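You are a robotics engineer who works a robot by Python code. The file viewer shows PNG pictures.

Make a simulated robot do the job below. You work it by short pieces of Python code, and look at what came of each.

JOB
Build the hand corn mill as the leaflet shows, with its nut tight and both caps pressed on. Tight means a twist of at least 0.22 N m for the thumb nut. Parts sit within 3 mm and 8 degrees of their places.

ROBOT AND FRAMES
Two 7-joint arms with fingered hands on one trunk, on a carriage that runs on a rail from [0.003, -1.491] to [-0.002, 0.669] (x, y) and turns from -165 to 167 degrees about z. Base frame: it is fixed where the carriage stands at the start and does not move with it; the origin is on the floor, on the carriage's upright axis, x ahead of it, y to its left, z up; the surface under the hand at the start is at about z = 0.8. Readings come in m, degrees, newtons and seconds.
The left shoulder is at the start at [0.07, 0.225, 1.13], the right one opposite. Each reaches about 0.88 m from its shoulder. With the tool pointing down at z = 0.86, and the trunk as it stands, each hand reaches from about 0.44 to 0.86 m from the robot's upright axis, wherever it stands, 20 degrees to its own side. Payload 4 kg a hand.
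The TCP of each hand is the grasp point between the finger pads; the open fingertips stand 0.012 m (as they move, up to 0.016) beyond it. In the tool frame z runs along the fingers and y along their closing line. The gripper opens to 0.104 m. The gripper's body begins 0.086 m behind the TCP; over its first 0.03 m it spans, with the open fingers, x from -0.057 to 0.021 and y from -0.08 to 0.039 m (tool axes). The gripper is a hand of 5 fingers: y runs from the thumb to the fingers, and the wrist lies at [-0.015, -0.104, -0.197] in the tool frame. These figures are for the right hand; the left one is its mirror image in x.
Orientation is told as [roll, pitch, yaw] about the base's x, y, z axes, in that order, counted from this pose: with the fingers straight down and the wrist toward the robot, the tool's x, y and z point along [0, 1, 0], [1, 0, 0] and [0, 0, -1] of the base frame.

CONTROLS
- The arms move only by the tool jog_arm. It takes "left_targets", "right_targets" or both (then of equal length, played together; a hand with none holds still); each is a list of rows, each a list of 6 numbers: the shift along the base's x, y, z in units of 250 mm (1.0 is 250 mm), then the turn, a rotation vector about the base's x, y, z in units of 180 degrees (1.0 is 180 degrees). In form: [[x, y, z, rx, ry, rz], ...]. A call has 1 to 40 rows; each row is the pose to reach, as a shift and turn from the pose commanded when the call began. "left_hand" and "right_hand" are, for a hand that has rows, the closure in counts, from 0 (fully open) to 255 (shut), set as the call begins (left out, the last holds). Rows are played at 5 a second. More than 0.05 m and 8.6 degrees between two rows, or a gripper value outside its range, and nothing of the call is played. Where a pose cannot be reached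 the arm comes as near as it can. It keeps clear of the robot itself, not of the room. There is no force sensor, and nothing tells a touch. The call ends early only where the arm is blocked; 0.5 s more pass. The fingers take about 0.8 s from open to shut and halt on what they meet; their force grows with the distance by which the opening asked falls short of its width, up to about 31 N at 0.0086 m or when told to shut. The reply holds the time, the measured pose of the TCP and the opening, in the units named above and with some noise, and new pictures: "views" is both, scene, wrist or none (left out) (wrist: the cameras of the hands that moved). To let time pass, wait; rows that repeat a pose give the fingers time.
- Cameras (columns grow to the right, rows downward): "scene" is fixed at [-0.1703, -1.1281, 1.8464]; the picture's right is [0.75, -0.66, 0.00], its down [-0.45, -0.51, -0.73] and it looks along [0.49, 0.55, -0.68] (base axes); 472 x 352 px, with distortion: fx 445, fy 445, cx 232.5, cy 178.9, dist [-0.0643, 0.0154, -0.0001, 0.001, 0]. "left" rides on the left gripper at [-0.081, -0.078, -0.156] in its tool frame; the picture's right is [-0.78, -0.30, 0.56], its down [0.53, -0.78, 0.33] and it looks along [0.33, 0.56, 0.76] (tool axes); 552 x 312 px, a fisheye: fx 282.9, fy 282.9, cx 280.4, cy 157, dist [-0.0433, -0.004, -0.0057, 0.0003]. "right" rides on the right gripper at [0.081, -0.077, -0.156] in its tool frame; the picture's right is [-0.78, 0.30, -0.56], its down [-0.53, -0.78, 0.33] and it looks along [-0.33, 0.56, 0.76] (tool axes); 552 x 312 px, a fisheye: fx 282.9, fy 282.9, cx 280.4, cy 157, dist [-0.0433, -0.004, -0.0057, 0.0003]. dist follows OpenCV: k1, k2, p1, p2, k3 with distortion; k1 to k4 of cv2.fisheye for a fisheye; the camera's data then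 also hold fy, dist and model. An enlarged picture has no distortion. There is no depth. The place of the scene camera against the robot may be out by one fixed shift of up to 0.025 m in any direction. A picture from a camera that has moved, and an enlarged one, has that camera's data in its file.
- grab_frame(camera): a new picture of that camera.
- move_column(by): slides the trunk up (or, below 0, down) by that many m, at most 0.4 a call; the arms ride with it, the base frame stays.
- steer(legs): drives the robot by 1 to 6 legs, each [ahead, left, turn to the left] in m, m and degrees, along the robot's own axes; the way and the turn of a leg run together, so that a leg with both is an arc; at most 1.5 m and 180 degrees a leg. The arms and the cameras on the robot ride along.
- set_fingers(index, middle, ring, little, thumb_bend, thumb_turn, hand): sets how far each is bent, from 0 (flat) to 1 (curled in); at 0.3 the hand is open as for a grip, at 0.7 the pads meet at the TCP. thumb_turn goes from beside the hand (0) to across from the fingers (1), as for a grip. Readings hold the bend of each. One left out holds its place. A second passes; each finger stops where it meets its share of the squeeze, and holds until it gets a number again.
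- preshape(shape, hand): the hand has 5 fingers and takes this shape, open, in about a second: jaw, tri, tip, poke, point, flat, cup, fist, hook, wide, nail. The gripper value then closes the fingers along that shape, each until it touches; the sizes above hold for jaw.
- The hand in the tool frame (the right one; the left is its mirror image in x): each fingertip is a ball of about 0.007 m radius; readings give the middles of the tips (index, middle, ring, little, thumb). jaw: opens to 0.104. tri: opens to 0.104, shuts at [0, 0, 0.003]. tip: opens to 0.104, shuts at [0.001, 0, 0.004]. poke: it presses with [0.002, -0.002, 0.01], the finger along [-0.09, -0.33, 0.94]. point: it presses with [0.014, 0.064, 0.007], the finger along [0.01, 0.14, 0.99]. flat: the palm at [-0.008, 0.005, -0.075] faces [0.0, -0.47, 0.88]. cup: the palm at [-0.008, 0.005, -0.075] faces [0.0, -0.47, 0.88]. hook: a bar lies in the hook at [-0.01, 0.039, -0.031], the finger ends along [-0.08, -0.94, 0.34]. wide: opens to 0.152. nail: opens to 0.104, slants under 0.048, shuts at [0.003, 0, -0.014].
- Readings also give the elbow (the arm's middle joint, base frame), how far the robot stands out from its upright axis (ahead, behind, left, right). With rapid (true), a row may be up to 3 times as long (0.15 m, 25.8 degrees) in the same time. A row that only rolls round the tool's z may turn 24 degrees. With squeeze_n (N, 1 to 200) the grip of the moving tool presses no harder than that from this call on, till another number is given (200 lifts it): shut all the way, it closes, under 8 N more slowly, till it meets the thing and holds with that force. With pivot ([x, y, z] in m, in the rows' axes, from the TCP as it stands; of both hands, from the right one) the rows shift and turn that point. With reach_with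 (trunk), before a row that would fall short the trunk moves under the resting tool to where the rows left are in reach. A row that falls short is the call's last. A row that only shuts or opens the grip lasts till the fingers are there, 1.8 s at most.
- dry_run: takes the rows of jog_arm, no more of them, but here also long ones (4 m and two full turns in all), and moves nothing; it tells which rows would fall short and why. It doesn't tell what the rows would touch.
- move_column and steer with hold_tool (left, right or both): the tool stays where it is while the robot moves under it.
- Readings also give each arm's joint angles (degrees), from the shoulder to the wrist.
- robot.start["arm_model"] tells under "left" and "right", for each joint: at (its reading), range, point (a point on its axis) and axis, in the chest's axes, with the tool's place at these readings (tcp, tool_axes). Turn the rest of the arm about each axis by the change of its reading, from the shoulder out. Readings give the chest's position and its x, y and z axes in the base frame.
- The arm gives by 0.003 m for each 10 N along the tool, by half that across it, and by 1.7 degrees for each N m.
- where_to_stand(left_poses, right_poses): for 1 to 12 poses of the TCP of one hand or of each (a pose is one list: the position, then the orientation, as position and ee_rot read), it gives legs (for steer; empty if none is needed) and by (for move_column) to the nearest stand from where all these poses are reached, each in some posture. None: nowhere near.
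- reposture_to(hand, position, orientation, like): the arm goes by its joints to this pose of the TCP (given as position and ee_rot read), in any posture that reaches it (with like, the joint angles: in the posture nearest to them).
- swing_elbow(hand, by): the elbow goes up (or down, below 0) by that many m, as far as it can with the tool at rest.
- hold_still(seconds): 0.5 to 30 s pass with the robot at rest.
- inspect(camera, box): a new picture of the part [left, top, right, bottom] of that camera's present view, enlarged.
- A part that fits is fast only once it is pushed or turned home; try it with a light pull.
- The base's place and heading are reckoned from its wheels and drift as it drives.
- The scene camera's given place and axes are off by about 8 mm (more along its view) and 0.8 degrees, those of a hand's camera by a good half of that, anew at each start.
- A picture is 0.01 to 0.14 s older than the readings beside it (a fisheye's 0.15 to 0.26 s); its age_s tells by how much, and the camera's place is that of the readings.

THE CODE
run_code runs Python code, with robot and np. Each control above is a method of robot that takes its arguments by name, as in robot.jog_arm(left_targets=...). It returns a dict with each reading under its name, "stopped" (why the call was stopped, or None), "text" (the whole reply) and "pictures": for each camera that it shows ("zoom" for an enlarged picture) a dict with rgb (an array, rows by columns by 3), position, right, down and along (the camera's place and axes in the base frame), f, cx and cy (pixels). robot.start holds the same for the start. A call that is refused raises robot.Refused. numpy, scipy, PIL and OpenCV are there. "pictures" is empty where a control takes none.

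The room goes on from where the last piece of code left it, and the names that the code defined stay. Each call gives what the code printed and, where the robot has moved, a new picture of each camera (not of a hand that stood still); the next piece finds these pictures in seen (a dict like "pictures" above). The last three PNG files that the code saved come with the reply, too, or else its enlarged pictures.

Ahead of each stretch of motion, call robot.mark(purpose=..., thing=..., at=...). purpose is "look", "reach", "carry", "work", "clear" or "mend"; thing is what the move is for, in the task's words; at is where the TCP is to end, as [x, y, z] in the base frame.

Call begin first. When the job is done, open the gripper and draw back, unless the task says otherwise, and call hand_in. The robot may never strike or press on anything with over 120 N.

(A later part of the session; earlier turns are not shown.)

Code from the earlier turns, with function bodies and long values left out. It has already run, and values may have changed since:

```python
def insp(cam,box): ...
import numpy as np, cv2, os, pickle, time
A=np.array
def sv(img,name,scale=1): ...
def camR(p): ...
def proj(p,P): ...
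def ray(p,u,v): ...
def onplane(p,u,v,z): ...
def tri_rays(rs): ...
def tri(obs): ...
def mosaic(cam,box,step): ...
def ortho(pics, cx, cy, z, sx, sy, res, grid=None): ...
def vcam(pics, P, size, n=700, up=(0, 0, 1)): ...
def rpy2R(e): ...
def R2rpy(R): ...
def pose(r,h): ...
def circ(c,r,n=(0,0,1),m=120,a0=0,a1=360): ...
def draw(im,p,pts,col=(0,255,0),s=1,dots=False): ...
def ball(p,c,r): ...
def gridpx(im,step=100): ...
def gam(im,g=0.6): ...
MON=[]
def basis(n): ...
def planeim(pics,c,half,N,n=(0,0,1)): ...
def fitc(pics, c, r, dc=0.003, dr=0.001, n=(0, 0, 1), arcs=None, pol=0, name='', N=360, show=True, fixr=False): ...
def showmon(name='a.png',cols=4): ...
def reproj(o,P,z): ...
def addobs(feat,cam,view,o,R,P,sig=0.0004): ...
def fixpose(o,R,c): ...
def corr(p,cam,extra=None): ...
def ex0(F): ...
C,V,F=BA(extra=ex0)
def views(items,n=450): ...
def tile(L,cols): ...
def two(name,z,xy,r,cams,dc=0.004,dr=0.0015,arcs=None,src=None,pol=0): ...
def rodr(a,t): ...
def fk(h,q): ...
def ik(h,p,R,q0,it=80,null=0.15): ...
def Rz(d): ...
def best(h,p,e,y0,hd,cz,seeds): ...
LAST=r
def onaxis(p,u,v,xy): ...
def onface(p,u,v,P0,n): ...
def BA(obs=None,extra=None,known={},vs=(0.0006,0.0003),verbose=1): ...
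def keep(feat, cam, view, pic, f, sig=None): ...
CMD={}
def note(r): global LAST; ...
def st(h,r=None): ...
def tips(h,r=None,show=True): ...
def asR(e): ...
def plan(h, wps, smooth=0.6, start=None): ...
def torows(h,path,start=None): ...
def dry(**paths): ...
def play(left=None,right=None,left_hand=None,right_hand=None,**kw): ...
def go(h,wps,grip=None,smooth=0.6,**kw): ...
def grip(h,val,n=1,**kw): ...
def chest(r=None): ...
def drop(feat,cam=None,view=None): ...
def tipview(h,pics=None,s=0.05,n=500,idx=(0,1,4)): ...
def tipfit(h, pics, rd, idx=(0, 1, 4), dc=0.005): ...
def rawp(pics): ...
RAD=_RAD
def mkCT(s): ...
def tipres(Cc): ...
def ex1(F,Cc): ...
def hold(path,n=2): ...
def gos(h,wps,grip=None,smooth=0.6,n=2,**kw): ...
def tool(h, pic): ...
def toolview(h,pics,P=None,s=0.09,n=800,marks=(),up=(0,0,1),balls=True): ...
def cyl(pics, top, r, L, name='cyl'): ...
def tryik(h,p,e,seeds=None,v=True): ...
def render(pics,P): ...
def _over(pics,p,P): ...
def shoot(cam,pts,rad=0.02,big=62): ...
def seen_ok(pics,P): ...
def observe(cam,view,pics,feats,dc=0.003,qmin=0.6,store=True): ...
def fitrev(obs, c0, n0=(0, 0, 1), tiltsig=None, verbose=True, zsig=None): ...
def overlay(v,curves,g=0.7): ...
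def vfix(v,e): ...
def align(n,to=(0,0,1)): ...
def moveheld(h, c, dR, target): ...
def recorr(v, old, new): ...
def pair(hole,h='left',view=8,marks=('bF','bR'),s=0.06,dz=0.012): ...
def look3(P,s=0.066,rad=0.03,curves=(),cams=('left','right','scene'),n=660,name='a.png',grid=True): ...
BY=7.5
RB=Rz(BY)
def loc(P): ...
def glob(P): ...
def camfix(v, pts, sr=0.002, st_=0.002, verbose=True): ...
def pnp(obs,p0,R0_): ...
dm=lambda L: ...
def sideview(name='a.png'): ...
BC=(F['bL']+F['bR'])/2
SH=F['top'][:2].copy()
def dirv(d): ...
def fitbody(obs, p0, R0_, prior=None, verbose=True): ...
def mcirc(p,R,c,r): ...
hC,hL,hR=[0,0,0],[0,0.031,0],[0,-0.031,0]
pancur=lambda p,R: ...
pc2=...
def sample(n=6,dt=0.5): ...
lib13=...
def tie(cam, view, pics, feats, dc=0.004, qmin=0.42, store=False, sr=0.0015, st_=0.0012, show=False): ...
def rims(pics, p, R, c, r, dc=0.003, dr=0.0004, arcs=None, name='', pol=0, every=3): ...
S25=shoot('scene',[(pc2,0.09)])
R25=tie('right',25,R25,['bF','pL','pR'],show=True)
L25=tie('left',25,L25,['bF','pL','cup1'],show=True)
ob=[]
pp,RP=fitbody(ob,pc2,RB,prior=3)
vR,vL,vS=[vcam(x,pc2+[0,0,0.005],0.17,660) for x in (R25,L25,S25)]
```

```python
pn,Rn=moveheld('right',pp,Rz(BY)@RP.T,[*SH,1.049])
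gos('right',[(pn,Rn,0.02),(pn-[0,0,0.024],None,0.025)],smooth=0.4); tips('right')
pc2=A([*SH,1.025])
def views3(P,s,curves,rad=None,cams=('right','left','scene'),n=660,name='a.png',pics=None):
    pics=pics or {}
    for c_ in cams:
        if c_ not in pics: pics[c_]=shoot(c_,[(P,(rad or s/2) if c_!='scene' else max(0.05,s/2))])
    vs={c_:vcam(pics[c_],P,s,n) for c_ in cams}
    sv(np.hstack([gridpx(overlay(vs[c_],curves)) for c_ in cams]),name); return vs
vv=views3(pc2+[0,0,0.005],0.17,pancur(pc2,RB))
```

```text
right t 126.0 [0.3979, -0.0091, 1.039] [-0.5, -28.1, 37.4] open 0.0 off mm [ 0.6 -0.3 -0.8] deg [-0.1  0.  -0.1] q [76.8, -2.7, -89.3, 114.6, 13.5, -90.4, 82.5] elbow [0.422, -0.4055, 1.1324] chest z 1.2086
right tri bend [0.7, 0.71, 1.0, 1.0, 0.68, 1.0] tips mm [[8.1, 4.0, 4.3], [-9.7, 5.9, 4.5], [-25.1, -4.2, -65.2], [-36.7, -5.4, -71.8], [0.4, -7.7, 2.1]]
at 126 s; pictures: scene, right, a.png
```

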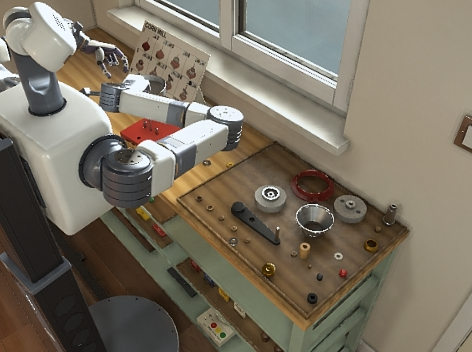

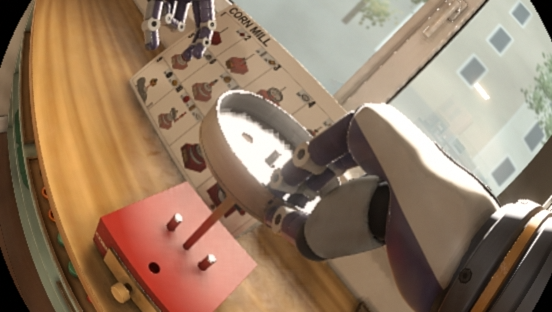

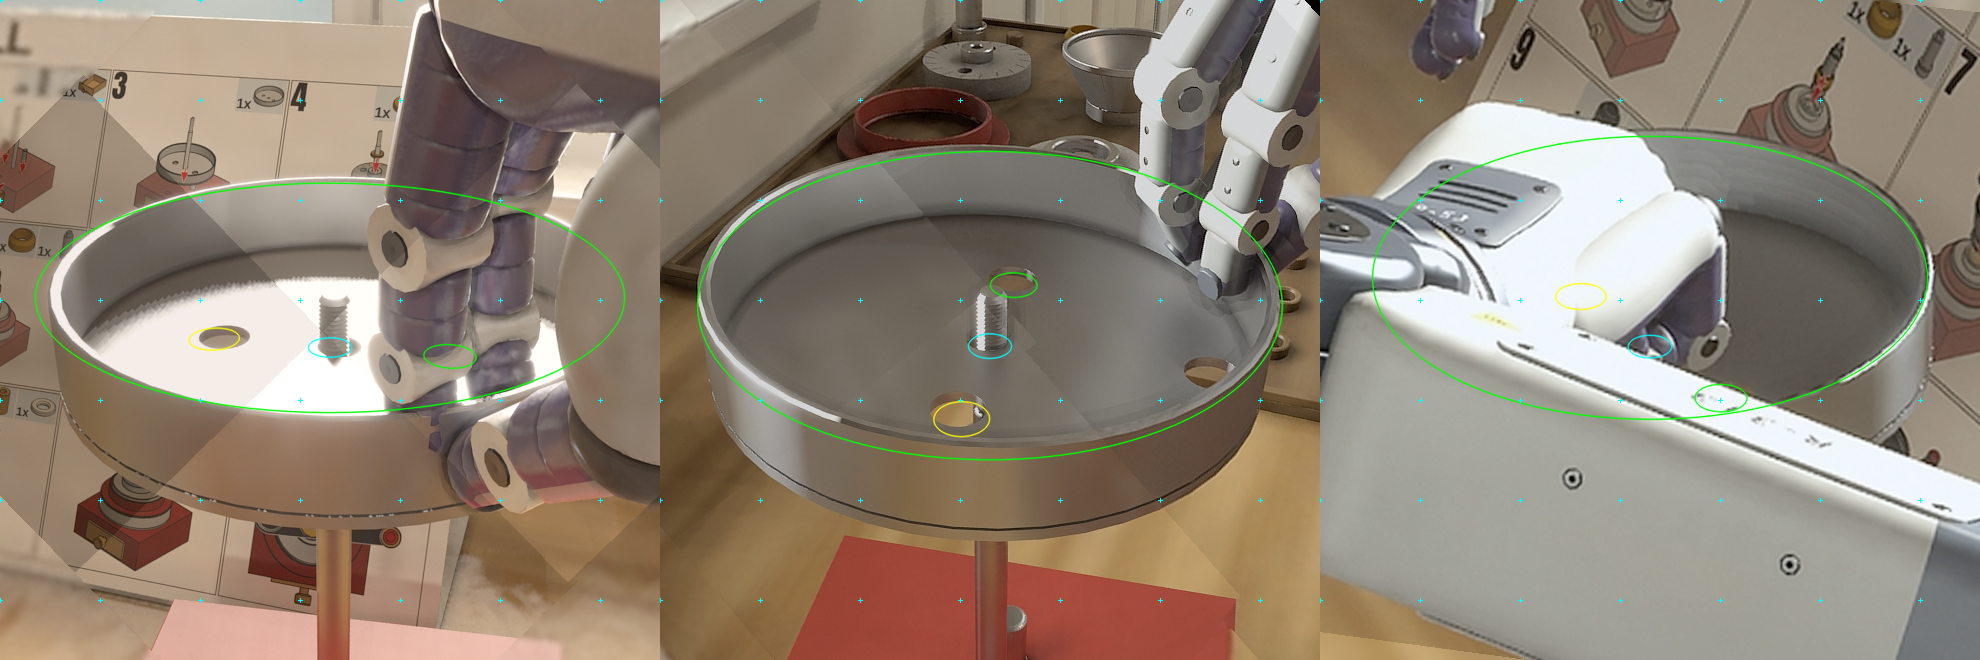

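```python
p0=CMD['right'][0]+[-0.0005,0.0008,0]
gos('right',[(p0-[0,0,0.012],None,0.03),(p0-[0,0,0.030],None,0.025),(p0-[0,0,0.127],None,0.06)],smooth=0.4,n=3); tips('right')
pc2=A([*SH,0.898])
def panfit(view,pc2,R_=None):
    R_=RB if R_ is None else R_
    Rp_=shoot('right',[(pc2+RB@[0,0.015,0],0.03),(pc2,0.08),(F['top'],0.008)]); Lp_=shoot('left',[(pc2,0.045),(pc2,0.085),(F['top'],0.008),(F['wB'],0.02),(F['cup1'],0.015)])
    Rp_=tie('right',view,Rp_,['top']); Lp_=tie('left',view,Lp_,['top','wB','cup1'])
    ob=[]
    for pics,nm in ((Rp_,'r'),(Lp_,'l')):
        for c_,r2 in ((hC,0.0056),(hL,0.0066),(hR,0.0066)):
            f,_,pt=rims(pics,pc2,R_,c_,r2,0.005,name=nm); print(nm,c_,round(f['q'],2),((f['c']-pc2-R_@A(c_))*1000).round(1))
    showmon('b.png',6)
    return views3(pc2+[0,0,0.005],0.17,pancur(pc2,R_)+[circ(F['pL'],0.0045),circ(F['pR'],0.0045)],pics={'right':Rp_,'left':Lp_})
vv=panfit(26,pc2)
```

```text
right t 129.9 [0.3966, -0.0089, 0.9106] [-0.5, -28.1, 37.4] open 0.0 off mm [-0.2 -0.9 -2.2] deg [-0.1  0.  -0.1] q [60.6, -0.7, -98.6, 107.0, -5.1, -81.9, 84.2] elbow [0.3876, -0.4247, 1.0399] chest z 1.2083
right tri bend [0.7, 0.71, 1.0, 1.0, 0.68, 1.0] tips mm [[8.1, 4.0, 4.3], [-9.7, 5.9, 4.5], [-25.1, -4.2, -65.2], [-36.7, -5.4, -71.8], [1.2, -8.3, 2.2]]
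right 26 {'top': (3.1, 0.9, 0.36)}
no landmarks
left 26 {'top': (-0.0, -1.3, 0.88), 'wB': (-0.3, -1.1, 0.77), 'cup1': (-2.2, -0.1, 0.57)}
camfix deg [ 0.02 -0.04 -0.06] mm [ 0.6 -0.7 -1.2] res [0.2 0.3 1. ]
r [0, 0, 0] 0.34 [-0.2  0.4  0. ]
r [0, 0.031, 0] 0.35 [1.8 1.4 0. ]
r [0, -0.031, 0] 0.45 [-5.2  1.5  0. ]
l [0, 0, 0] 0.59 [ 0.1 -0.2  0. ]
l [0, 0.031, 0] 0.69 [ 0.6 -0.5  0. ]
l [0, -0.031, 0] 0.42 [-0.5  0.5  0. ]
at 130 s; pictures: scene, right, b.png, a.png
```

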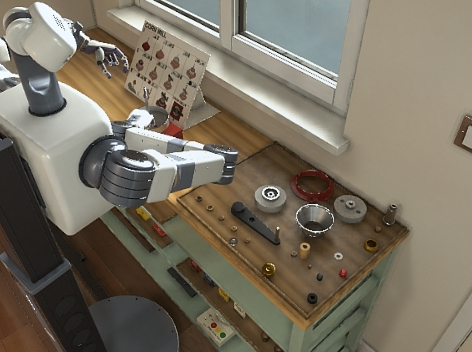

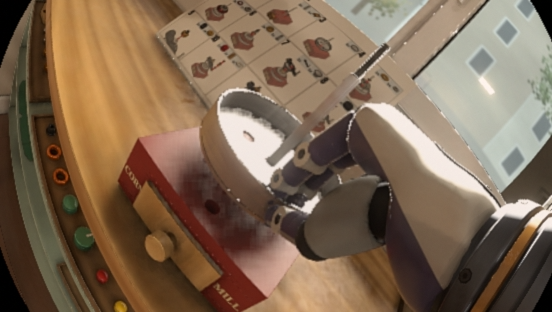

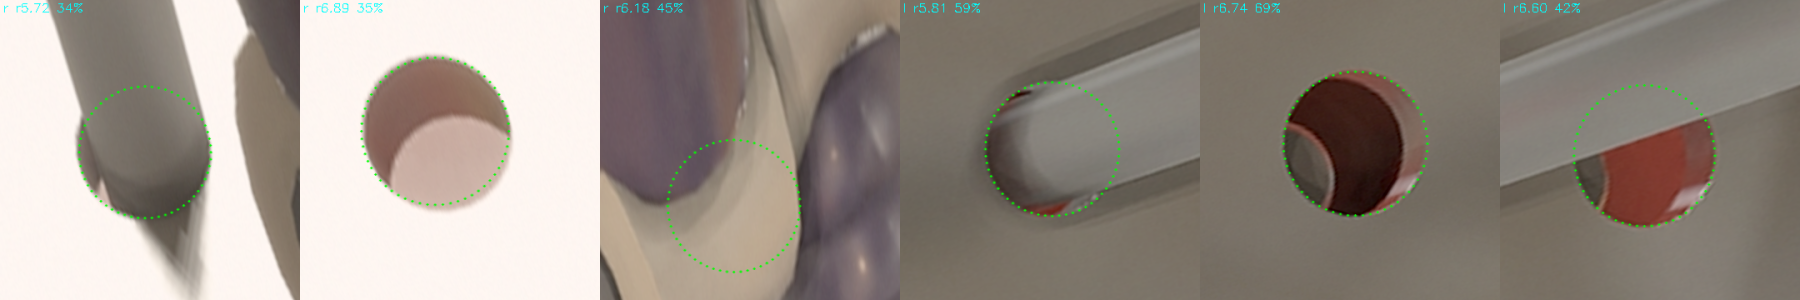

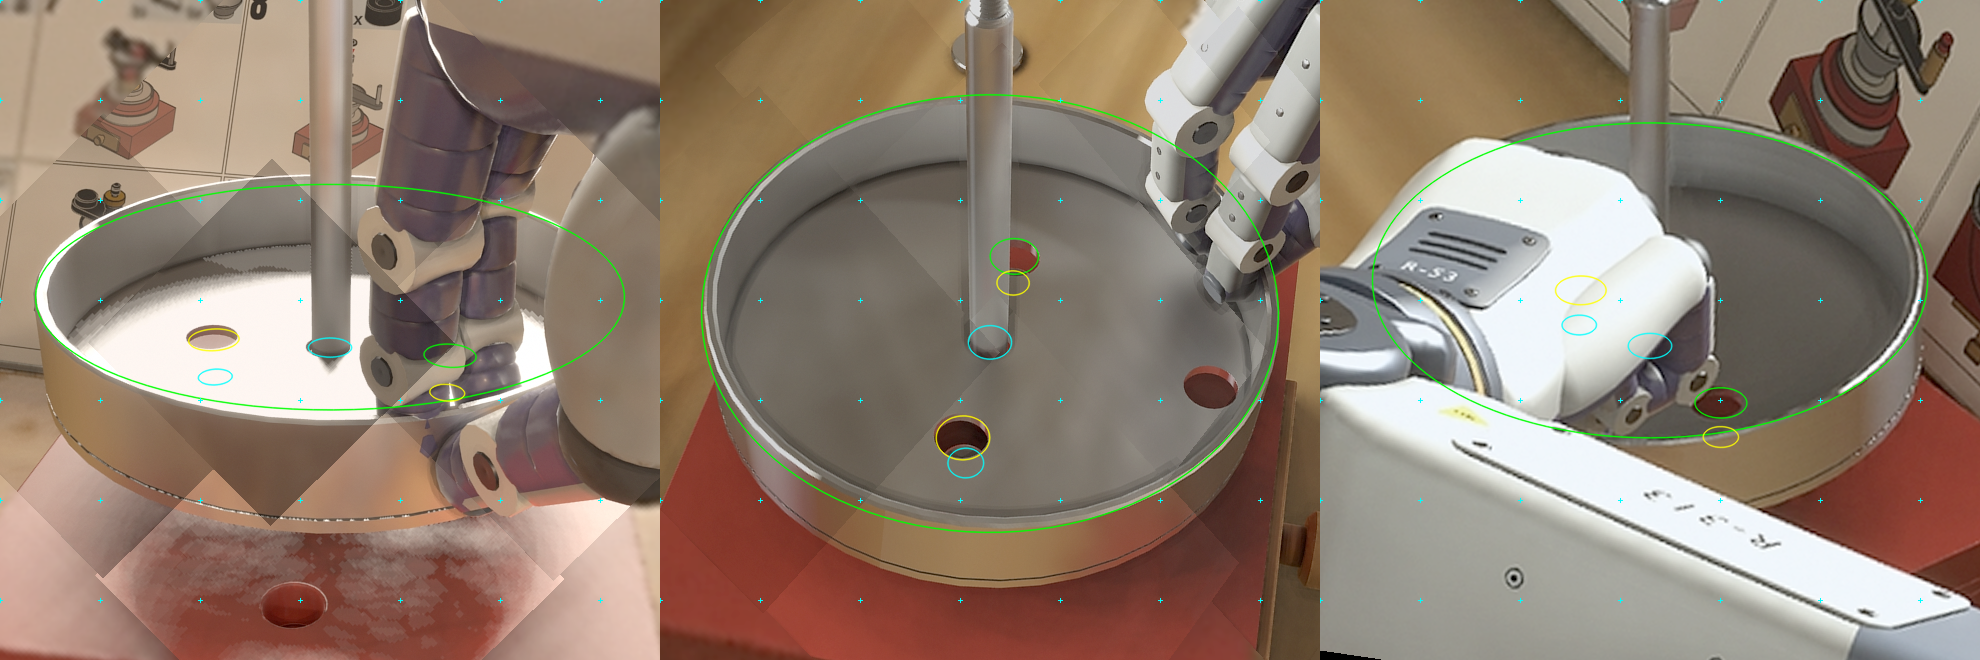

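```python
pn,Rn=moveheld('right',pc2,Rz(0.9),pc2-[0,0,0.006])
gos('right',[(pn,Rn,0.02),(pn-[0,0,0.0255],None,0.025)],smooth=0.4); tips('right')
pc2=A([*SH,BC[2]+0.003])
vv=views3(pc2+[0,0,0.005],0.17,pancur(pc2,RB)+[circ(F['pL'],0.0045),circ(F['pR'],0.0045)])
```

```text
right t 132.2 [0.3982, -0.0085, 0.8824] [-0.5, -28.0, 38.3] open 0.0 off mm [0.7 0.3 1.1] deg [-0.1  0.1 -0.1] q [58.1, 0.2, -100.6, 104.3, -8.3, -78.1, 85.5] elbow [0.3811, -0.43, 1.0259] chest z 1.2083
right tri bend [0.7, 0.71, 1.0, 1.0, 0.68, 1.0] tips mm [[8.2, 3.2, 3.7], [-8.8, 3.9, 4.1], [-25.1, -4.2, -65.2], [-36.7, -5.4, -71.8], [1.2, -8.3, 2.2]]
at 132 s; pictures: scene, right, a.png
```

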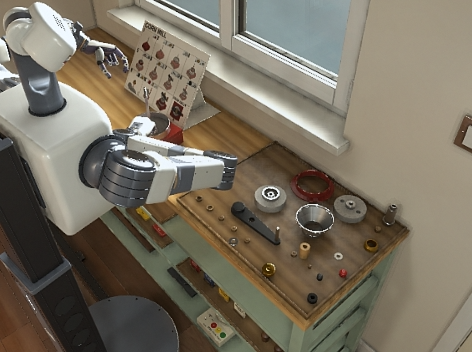

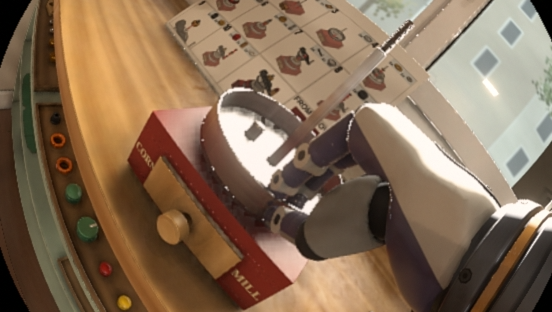

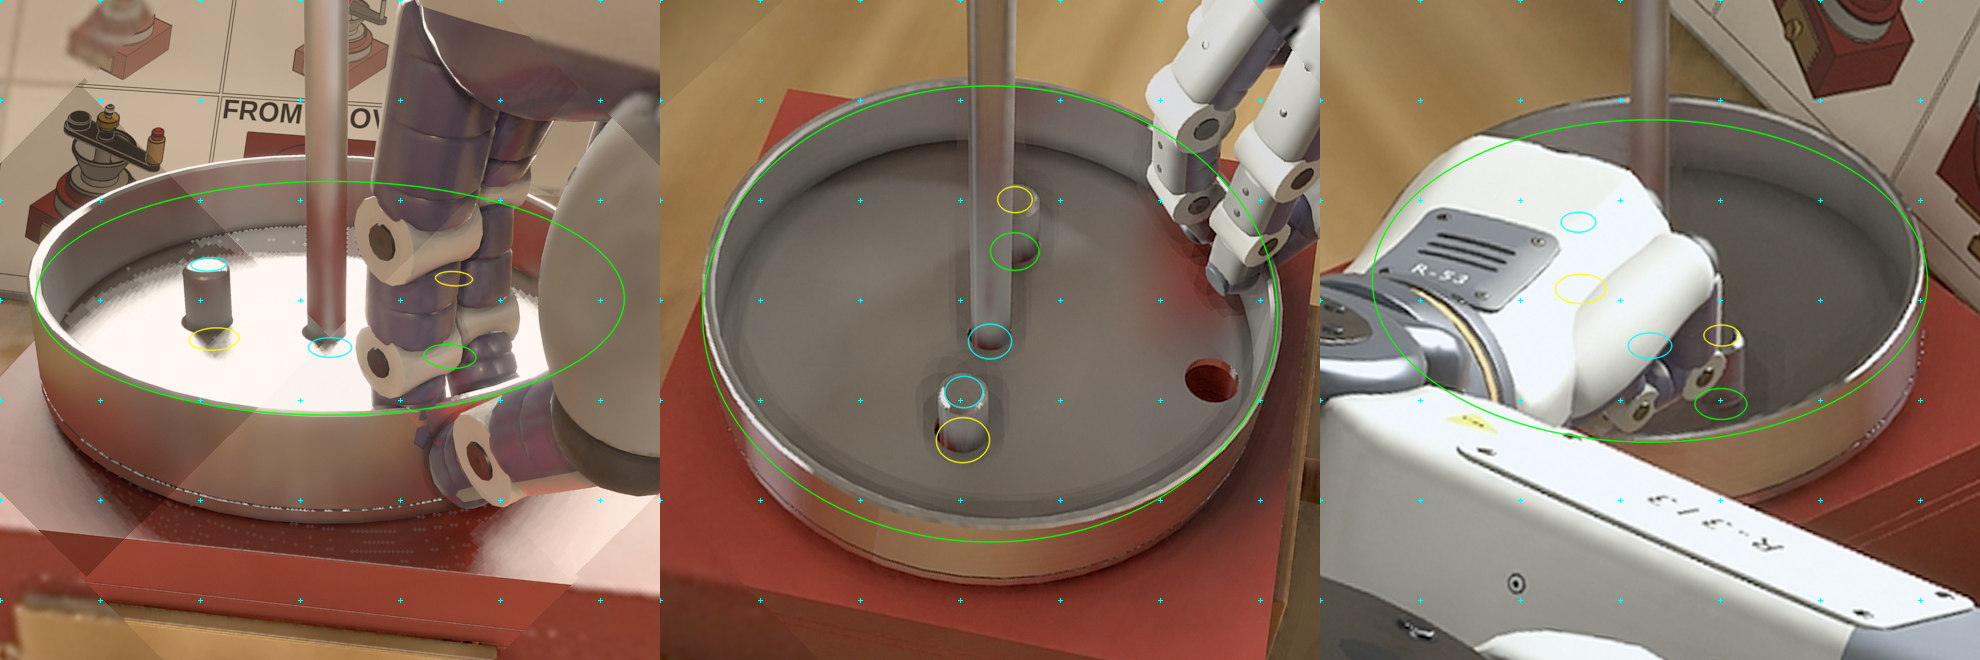

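```python
p0=CMD['right'][0]; robot.mark(purpose='clear',thing='pan',at=(p0+[-0.005,-0.01,0.05]).tolist())
play(right=[CMD['right']]*2+plan('right',[(p0+[-0.002,-0.002,0.04],None,0.08)],smooth=0.3),right_hand=222)
bed=F['bedtop'].copy(); Rg=rpy2R([30,0,-5]); hov=A([0.675,-0.64,0.925])
robot.mark(purpose='reach',thing='bed stone',at=(bed+[0,0,0.011]).tolist())
pa=plan('right',[([0.44,-0.12,0.96],None,0.22),([0.56,-0.45,0.97],[20,-5,5],0.24),(hov,Rg,0.2)])
pg=bed+[0,0,0.0078]-0.0035*Rg[:,2]; Rp=Rz(BY)@Rg; off=Rz(BY)@(pg-bed)
pb=plan('right',[(pg,None,0.1),(pg+[-0.01,0,0.08],None,0.1),(A([0.52,-0.2,1.07])+off,Rp,0.2),(A([*SH,1.085])+off,None,0.15),(A([*SH,0.888])+off,None,0.1)],start=(hov,Rg))
if dry(right=pa) and dry(right=pa+pb):
    play(right=pa); note(robot.preshape(shape='tip',hand='right')); tips('right')
pc2=A([*SH,BC[2]+0.003]); vv=views3(pc2+[0,0,0.005],0.17,pancur(pc2,RB)+[circ(F['pL'],0.0045),circ(F['pR'],0.0045)],cams=('left','scene'),n=900)
```

```text
right t 134.7 [0.3938, -0.0111, 0.9222] [-0.4, -28.3, 38.2] open 0.0142 off mm [-1.7 -0.3  0.9] deg [ 0.1 -0.1 -0.2] q [61.0, 0.0, -97.4, 108.7, -4.4, -81.9, 82.8] elbow [0.3932, -0.4281, 1.0456] chest z 1.2086
dry right 19 every row is in reach
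dry right 40 every row is in reach
right t 139.0 [0.676, -0.6411, 0.9242] [29.8, -0.2, -4.8] open 0.0142 off mm [ 1.  -1.1 -0.8] deg [-0.2 -0.2  0.2] q [69.3, 73.0, -83.6, 77.3, 109.5, -32.5, 12.7] elbow [0.254, -0.7866, 1.167] chest z 1.2072
right tip bend [0.32, 0.92, 0.95, 0.96, 0.34, 0.98] tips mm [[0.9, 55.7, 4.2], [-8.6, -4.4, -45.7], [-25.0, -7.2, -55.3], [-37.2, -7.8, -61.5], [0.8, -58.4, 2.0]]
at 142 s; pictures: scene, right, a.png
```

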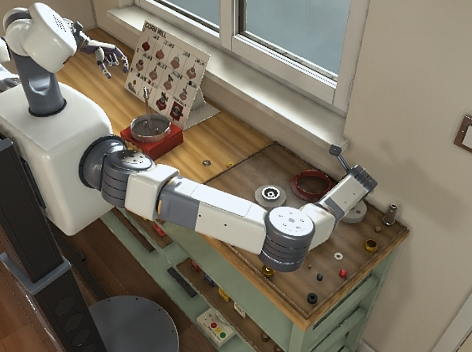

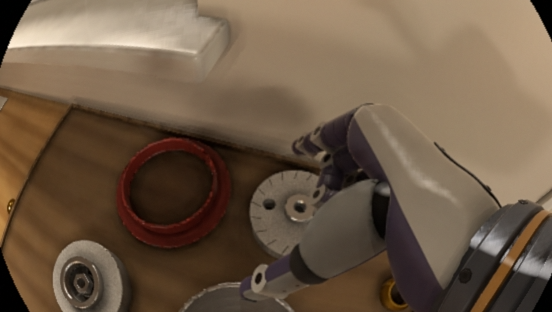

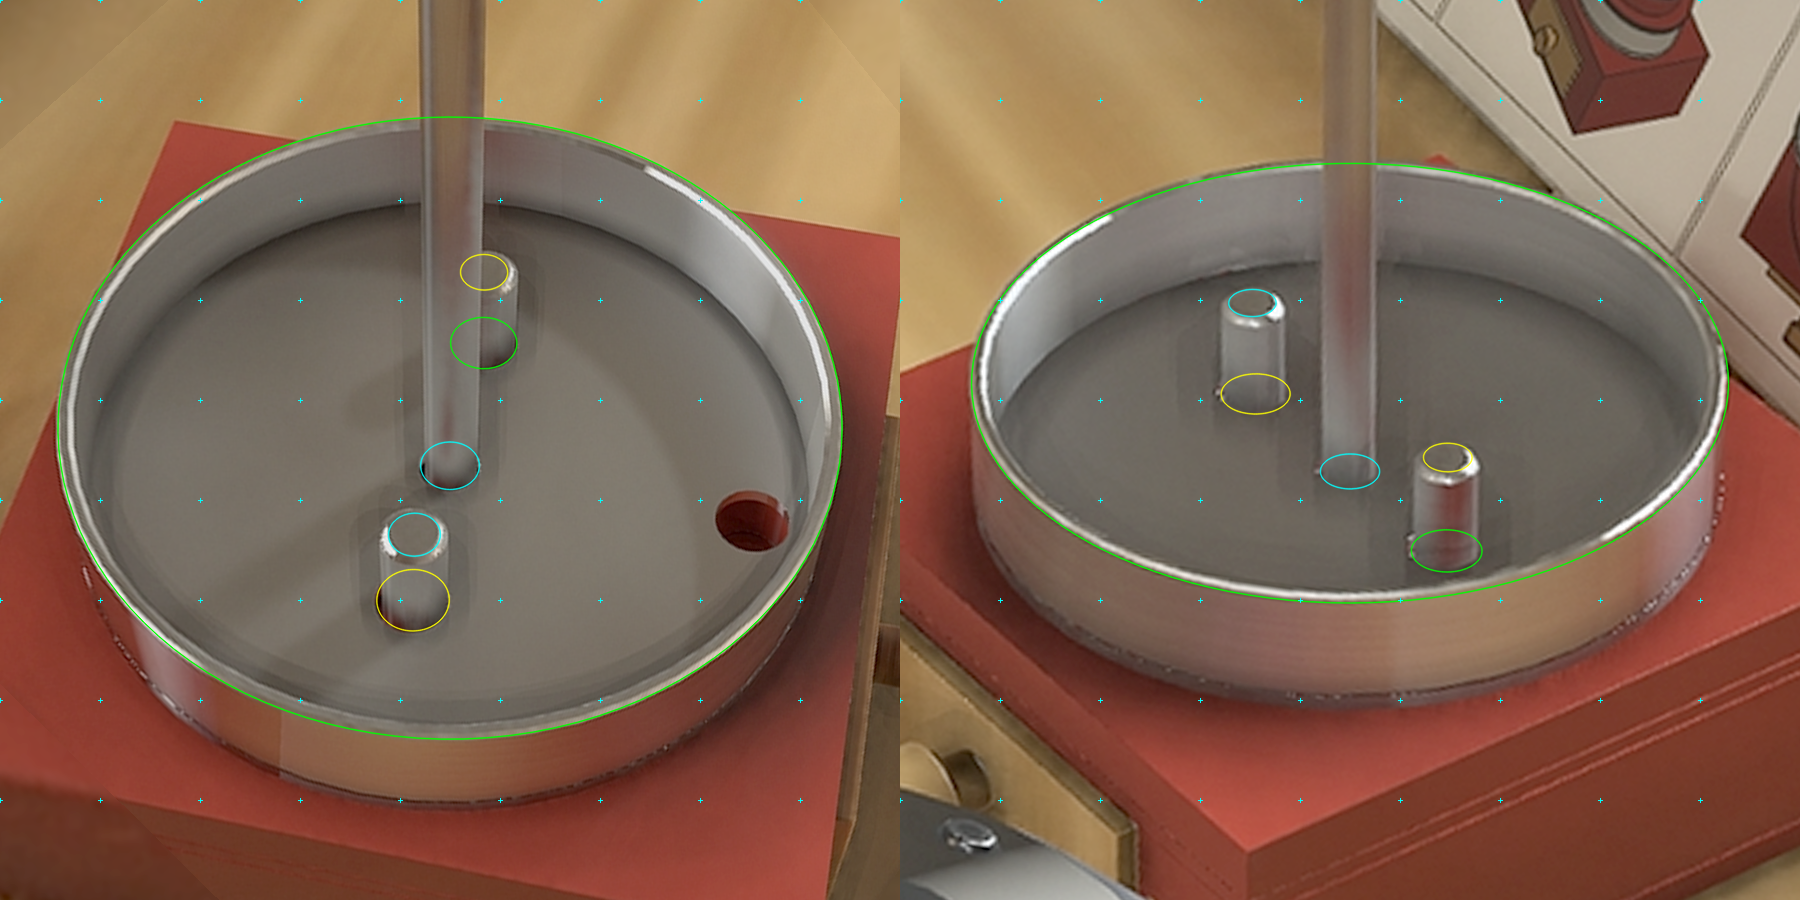

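```python
import inspect as _i
s7=open('/workdir/lib7.py').read(); print(s7[:7000])
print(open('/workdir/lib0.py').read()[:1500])
print({k:(np.round(v,4).tolist(),RAD.get(k)) for k,v in F.items()})
print(CMD['right'][0],R2rpy(CMD['right'][1]),bed,pg,off)
print(LAST.keys())
```

```text
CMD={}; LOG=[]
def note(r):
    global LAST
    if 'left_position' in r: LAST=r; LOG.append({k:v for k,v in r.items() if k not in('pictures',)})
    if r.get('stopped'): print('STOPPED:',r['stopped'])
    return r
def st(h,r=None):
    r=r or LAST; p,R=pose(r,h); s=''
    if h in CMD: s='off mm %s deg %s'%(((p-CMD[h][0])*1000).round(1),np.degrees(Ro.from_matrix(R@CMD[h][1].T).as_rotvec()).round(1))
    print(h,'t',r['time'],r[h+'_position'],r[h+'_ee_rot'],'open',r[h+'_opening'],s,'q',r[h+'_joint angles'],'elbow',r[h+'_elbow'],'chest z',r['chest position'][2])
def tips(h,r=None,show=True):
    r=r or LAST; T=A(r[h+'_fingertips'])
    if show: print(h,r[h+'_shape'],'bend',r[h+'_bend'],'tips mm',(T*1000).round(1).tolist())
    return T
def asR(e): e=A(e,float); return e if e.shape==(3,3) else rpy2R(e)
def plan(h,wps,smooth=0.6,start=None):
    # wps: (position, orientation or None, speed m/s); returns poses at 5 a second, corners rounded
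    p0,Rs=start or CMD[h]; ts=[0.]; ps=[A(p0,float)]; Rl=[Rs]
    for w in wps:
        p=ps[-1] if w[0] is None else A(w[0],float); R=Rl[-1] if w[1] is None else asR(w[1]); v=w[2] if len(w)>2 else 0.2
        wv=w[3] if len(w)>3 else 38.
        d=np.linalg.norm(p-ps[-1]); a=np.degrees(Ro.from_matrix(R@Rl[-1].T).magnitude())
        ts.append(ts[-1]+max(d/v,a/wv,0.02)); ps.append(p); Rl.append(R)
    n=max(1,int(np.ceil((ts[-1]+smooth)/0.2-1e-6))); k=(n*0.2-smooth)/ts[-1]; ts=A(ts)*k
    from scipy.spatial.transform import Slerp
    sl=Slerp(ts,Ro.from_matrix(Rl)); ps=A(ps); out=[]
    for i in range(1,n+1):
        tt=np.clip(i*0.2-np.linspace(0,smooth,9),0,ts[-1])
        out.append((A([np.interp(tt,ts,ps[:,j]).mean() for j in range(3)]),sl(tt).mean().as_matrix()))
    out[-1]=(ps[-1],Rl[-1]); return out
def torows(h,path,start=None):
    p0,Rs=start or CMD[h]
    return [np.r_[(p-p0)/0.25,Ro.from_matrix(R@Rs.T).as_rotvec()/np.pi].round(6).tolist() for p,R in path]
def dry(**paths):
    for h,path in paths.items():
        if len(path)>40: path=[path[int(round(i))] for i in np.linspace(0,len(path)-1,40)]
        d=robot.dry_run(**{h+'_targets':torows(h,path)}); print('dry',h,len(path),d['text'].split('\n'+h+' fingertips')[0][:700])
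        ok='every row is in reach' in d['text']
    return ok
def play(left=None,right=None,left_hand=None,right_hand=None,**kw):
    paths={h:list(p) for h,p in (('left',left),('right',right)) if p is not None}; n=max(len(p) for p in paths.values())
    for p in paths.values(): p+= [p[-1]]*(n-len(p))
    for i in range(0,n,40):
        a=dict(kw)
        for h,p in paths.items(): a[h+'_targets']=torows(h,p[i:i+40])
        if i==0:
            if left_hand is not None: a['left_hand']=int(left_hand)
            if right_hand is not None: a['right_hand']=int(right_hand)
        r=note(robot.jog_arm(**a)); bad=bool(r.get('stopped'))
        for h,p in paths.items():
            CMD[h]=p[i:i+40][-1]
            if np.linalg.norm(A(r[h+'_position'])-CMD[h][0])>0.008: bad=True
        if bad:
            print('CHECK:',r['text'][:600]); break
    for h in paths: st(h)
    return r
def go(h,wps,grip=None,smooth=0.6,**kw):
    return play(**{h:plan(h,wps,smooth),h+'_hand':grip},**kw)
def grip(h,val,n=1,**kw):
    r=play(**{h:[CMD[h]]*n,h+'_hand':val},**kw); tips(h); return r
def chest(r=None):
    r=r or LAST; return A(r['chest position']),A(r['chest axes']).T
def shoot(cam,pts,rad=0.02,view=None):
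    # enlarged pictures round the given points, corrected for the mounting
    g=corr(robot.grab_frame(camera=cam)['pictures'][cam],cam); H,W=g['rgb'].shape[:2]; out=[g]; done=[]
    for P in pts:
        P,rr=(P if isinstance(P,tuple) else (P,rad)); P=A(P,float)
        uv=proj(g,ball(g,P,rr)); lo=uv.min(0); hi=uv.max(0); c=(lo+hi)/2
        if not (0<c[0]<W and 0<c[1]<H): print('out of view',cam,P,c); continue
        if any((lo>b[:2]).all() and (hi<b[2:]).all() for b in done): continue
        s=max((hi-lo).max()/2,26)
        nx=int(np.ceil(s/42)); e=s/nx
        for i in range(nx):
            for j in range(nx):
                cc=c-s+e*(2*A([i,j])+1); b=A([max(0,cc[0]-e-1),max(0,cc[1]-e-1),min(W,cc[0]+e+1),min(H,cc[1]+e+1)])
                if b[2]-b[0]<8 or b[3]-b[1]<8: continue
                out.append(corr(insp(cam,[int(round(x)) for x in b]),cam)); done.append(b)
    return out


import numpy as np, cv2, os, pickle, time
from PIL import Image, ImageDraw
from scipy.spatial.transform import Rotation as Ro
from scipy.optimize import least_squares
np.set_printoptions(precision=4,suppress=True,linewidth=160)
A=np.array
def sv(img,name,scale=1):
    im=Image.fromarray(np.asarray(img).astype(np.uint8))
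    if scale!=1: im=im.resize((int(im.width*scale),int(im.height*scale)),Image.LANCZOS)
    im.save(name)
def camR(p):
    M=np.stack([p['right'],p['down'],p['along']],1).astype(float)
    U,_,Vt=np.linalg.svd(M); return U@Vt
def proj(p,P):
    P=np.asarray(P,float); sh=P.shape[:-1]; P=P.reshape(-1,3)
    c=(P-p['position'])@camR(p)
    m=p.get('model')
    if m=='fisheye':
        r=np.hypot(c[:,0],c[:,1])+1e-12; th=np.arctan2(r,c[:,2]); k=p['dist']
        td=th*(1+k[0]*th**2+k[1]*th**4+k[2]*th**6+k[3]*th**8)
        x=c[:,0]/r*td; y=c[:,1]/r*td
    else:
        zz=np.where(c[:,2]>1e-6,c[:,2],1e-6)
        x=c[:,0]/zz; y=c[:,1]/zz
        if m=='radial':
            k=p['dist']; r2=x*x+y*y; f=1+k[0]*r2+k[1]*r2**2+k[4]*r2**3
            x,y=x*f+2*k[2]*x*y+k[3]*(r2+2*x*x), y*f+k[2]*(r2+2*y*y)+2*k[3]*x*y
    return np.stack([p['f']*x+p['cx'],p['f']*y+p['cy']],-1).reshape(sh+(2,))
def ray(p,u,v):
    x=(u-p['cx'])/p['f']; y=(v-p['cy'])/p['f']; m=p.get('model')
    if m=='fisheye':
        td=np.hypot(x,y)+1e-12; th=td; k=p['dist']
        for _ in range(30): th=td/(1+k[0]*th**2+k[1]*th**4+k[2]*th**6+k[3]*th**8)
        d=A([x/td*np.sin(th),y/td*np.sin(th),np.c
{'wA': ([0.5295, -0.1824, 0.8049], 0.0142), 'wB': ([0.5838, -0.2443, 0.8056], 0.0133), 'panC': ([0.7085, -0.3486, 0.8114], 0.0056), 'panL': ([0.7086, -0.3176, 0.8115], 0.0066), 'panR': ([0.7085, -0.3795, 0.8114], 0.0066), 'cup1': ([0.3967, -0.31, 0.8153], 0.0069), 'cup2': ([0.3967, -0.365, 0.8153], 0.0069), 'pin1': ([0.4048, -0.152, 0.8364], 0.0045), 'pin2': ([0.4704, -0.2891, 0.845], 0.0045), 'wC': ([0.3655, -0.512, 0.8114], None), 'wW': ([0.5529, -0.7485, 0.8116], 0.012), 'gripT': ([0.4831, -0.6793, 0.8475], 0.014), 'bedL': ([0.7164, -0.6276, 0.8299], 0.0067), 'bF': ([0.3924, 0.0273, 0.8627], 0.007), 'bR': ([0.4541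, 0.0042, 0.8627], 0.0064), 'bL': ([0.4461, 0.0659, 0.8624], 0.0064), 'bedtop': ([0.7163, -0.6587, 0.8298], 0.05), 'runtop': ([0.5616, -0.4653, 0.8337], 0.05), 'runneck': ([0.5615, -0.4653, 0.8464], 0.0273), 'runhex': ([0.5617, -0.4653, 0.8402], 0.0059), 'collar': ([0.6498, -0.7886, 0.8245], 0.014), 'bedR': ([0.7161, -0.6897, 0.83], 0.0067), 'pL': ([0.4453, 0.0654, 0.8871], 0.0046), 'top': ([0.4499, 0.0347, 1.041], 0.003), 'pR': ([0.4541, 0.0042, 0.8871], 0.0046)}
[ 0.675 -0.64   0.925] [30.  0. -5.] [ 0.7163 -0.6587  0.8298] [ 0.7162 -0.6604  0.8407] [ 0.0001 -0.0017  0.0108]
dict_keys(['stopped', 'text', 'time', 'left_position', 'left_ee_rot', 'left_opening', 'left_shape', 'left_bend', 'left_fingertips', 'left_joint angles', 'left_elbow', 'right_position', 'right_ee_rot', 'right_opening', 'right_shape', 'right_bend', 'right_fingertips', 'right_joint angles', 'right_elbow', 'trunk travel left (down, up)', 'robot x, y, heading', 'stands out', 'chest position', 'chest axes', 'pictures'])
at 142 s; pictures: none, as the robot has not moved
```

```python
pr=shoot('right',[(bed,0.058),(F['runtop'],0.055),(F['collar'],0.025)])
sv(gam(pr[0]['rgb'],0.8),'a.png',2)
o=observe('right',27,pr,['bedtop','bedL','bedR','runtop','runneck','collar'],store=False)
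fh=fitc(pr,bed+[0,0,0.0115],0.014,0.003,0.001,name='hubtop'); print(fh['c'],fh['r'],fh['q'])
fb=fitc(pr,bed+[0,0,0.0115],0.0062,0.003,0.001,name='bore'); print(fb['c'],fb['r'],fb['q'])
showmon('b.png')
v=vcam(pr,bed,0.16,900); sv(gam(v['rgb'],0.8),'c.png')
tips('right')
```

```text
right 27 {'bedtop': (-0.2, -0.6, 0.57), 'bedL': (-0.2, -0.8, 0.92), 'bedR': (-0.6, -3.0, 0.53), 'runtop': (-0.2, -1.2, 0.88), 'runneck': (-0.3, -1.2, 0.79), 'collar': (0.3, -0.4, 0.75)}
[ 0.7161 -0.6593  0.8413] 0.014961664286819375 0.7083333333333334
[ 0.7159 -0.6593  0.8413] 0.005633759959618324 0.975
right tip bend [0.32, 0.92, 0.95, 0.96, 0.34, 0.98] tips mm [[0.9, 55.7, 4.2], [-8.6, -4.4, -45.7], [-25.0, -7.2, -55.3], [-37.2, -7.8, -61.5], [0.8, -58.4, 2.0]]
at 145 s; pictures: a.png, b.png, c.png
```

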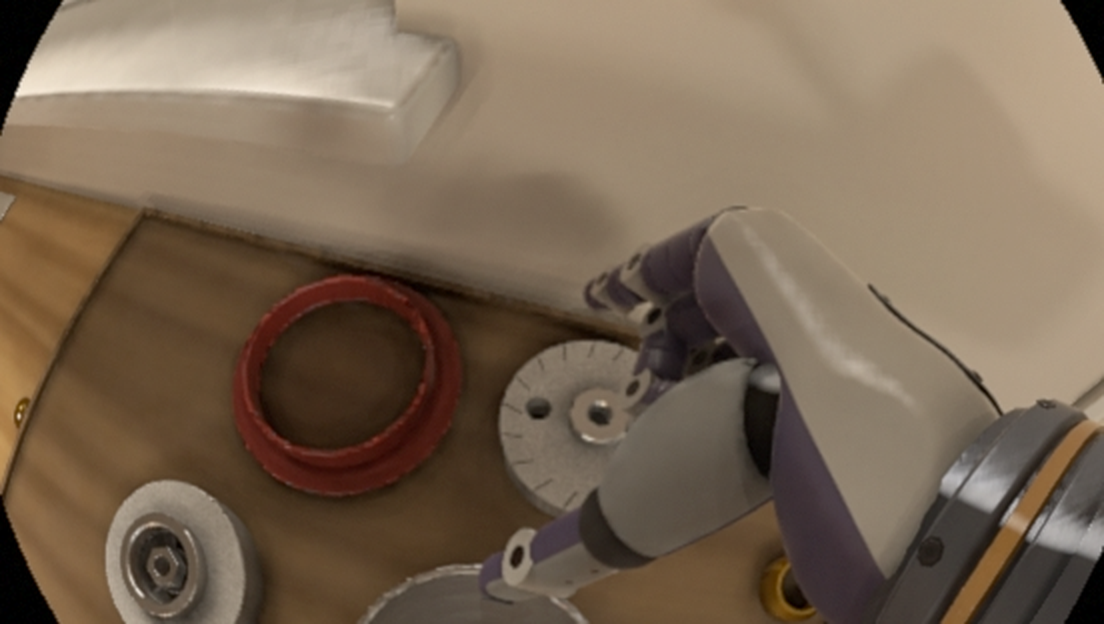

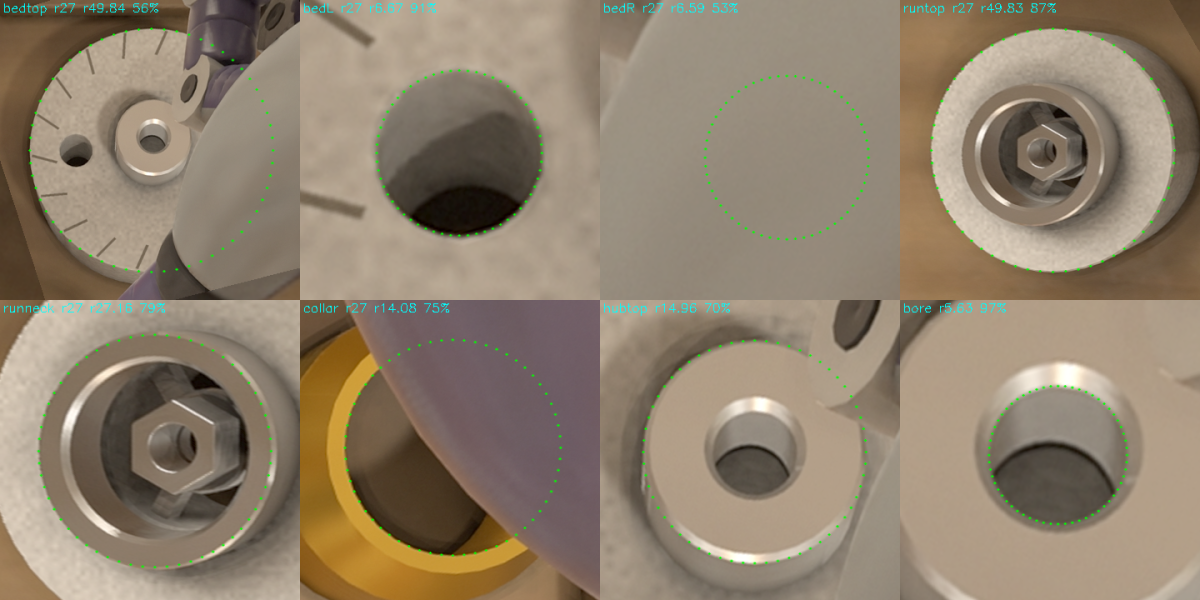

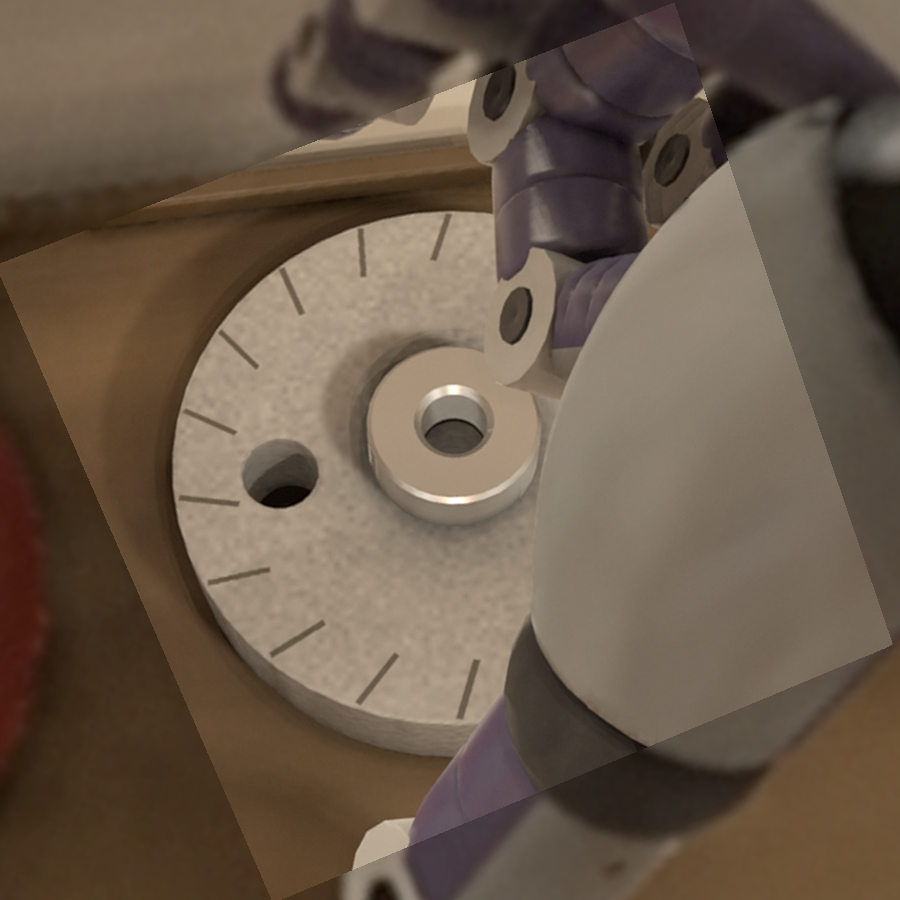

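```python
bed=A([0.7161,-0.6592,0.8298])
pg=bed+[0,0,0.0080]-0.0035*Rg[:,2]; off=pg-bed
robot.mark(purpose='reach',thing='bed stone',at=pg.tolist())
r=gos('right',[(pg+[0,0,0.035],Rg,0.12),(pg+[0,0,0.001],Rg,0.05)],grip=135,n=3)
T=tips('right')
pr=shoot('right',[(bed+[0,0,0.01],0.03),(bed,0.058)])
o=observe('right',28,pr,['bedtop','bedL','runtop'],store=False)
fb=fitc(pr,bed+[0,0,0.0115],0.0056,0.003,0.0003,name='bore'); print(fb['c'],fb['r'],fb['q'])
showmon('b.png')
p,R=pose(LAST,'right'); print('tips base',(p+T[[0,4]]@R.T).round(4))
v=vcam(pr,bed+[0,0,0.01],0.09,900); sv(overlay(v,[ball(v,p+R@T[0],0.007),ball(v,p+R@T[4],0.007)]),'c.png')
```

```text
right t 147.9 [0.7155, -0.6608, 0.8427] [30.1, 0.2, -4.8] open 0.0459 off mm [-0.4  0.1  0.9] deg [0.1 0.2 0.2] q [58.7, 59.7, -75.4, 53.6, 122.8, -34.1, -9.2] elbow [0.3022, -0.7449, 1.1151] chest z 1.2072
right tip bend [0.51, 0.93, 0.95, 0.96, 0.52, 1.0] tips mm [[0.2, 31.1, 4.8], [-8.7, -3.7, -47.2], [-25.0, -7.2, -55.3], [-36.0, -7.9, -59.7], [-0.3, -32.1, 3.1]]
right 28 {'bedtop': (0.5, -0.2, 0.59), 'bedL': (0.4, -0.1, 0.94), 'runtop': (0.4, 0.9, 0.38)}
[ 0.7167 -0.6588  0.8413] 0.005678379403881429 0.95
tips base [[ 0.7467 -0.6608  0.8385]
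 [ 0.6836 -0.6568  0.84  ]]
at 148 s; pictures: scene, right, b.png, c.png
```

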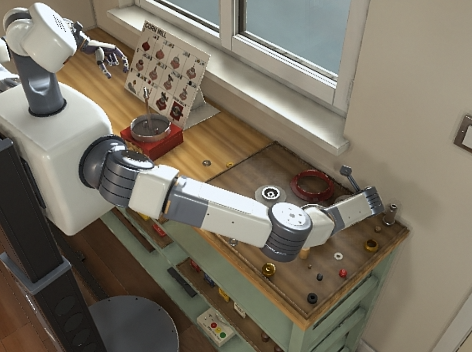

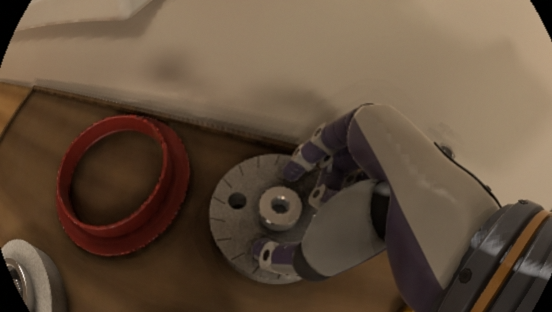

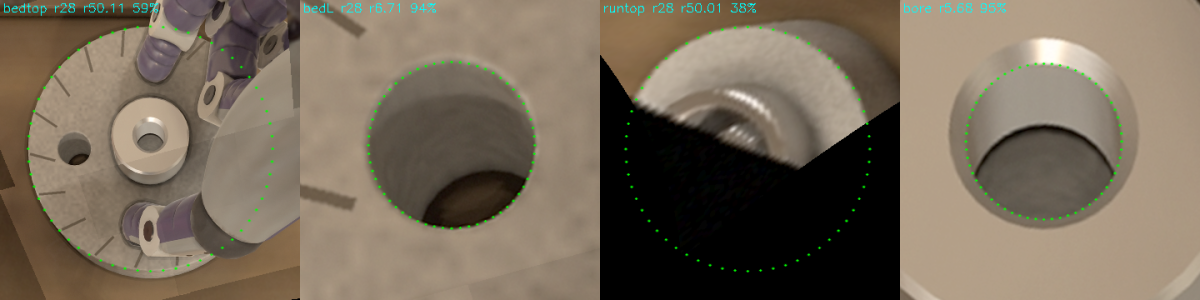

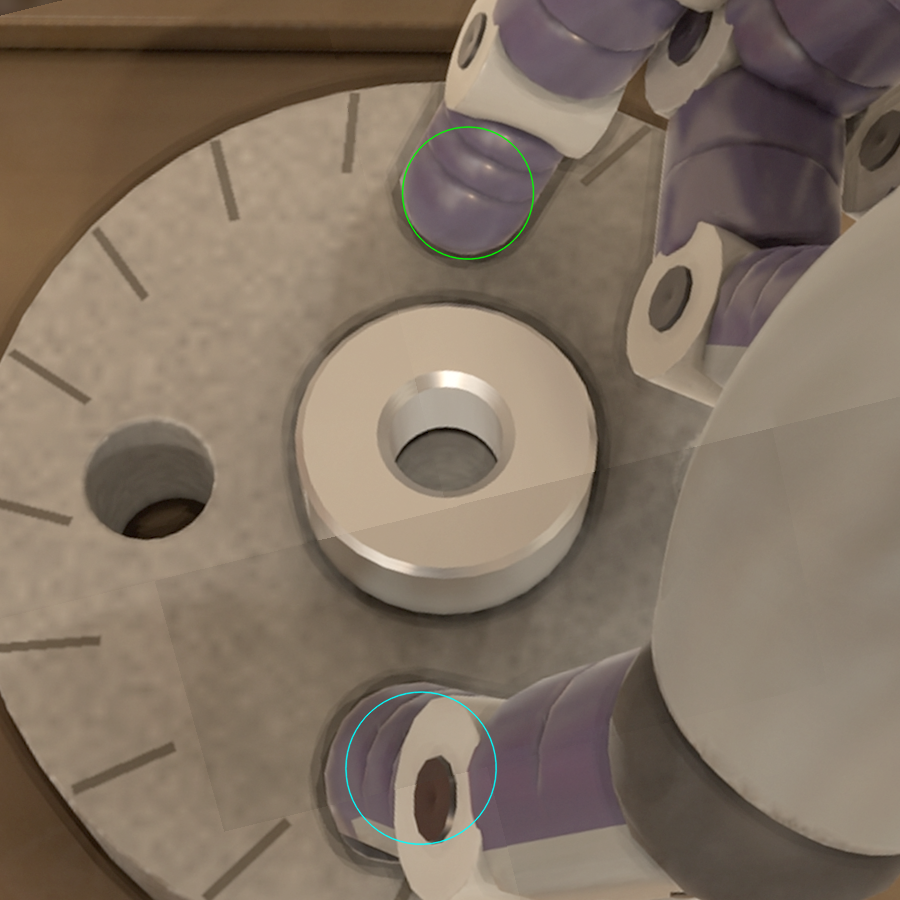

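```python
p1=CMD['right'][0]+[0.001,0,-0.0013]
play(right=[(p1,Rg)]*2)
grip('right',255,3,squeeze_n=200)
robot.mark(purpose='carry',thing='bed stone',at=(A([SH[0],SH[1],0.888])+Rz(7.5)@off).tolist())
r=gos('right',[(p1+[0,0,0.012],Rg,0.04),(p1+[-0.005,0,0.045],Rg,0.08)],n=3)
T=tips('right')
c0=bed+CMD['right'][0]-p1
pr=shoot('right',[(c0+[0,0,0.01],0.03),(c0,0.058)])
f1=fitc(pr,c0,0.05,0.004,0.0005,name='top'); f2=fitc(pr,c0+[0,0.031,0],0.0067,0.004,0.0003,name='hole'); f3=fitc(pr,c0+[0,0,0.0115],0.00565,0.004,0.0003,name='bore')
for f in (f1,f2,f3): print(((f['c']-c0)*1000).round(1),round(f['r']*1000,2),f['q'])
showmon('b.png')
v=vcam(pr,c0,0.13,900); sv(gam(v['rgb']),'c.png')
```

```text
right t 148.8 [0.7161, -0.6603, 0.8424] [30.1, 0.2, -4.8] open 0.0486 off mm [-0.8  0.6  1.9] deg [0.1 0.2 0.2] q [58.6, 59.4, -75.1, 52.9, 123.1, -34.5, -9.7] elbow [0.3034, -0.7481, 1.1116] chest z 1.2072
right t 150.0 [0.7157, -0.66, 0.8426] [30.1, 0.2, -4.8] open 0.0321 off mm [-1.2  0.9  2.1] deg [0.1 0.2 0.2] q [58.6, 59.4, -75.1, 53.0, 123.0, -34.4, -9.6] elbow [0.3034, -0.7481, 1.1116] chest z 1.2069
right tip bend [0.58, 0.93, 0.95, 0.96, 0.57, 1.0] tips mm [[0.7, 22.2, 4.6], [-8.7, -3.7, -47.2], [-25.0, -7.2, -55.3], [-36.0, -7.9, -59.7], [0.8, -25.0, 3.1]]
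right t 152.1 [0.7123, -0.6604, 0.8868] [30.1, 0.2, -4.8] open 0.0239 off mm [0.4 0.5 1.3] deg [0.1 0.2 0.2] q [64.9, 64.3, -79.8, 60.4, 119.5, -35.2, -2.0] elbow [0.2923, -0.763, 1.1419] chest z 1.208
right tip bend [0.62, 1.0, 1.0, 1.0, 0.59, 1.0] tips mm [[0.8, 17.9, 3.6], [-9.1, -1.5, -59.6], [-24.8, -4.4, -64.4], [-37.7, -5.9, -69.8], [0.2, -18.8, 2.0]]
[-0.4 -1.7  0. ] 50.38 0.49166666666666664
[-0.2 30.2  0. ] 6.63 0.8916666666666667
[-0.2 -0.2 11.5] 5.61 0.8583333333333333
at 152 s; pictures: scene, right, b.png, c.png
```

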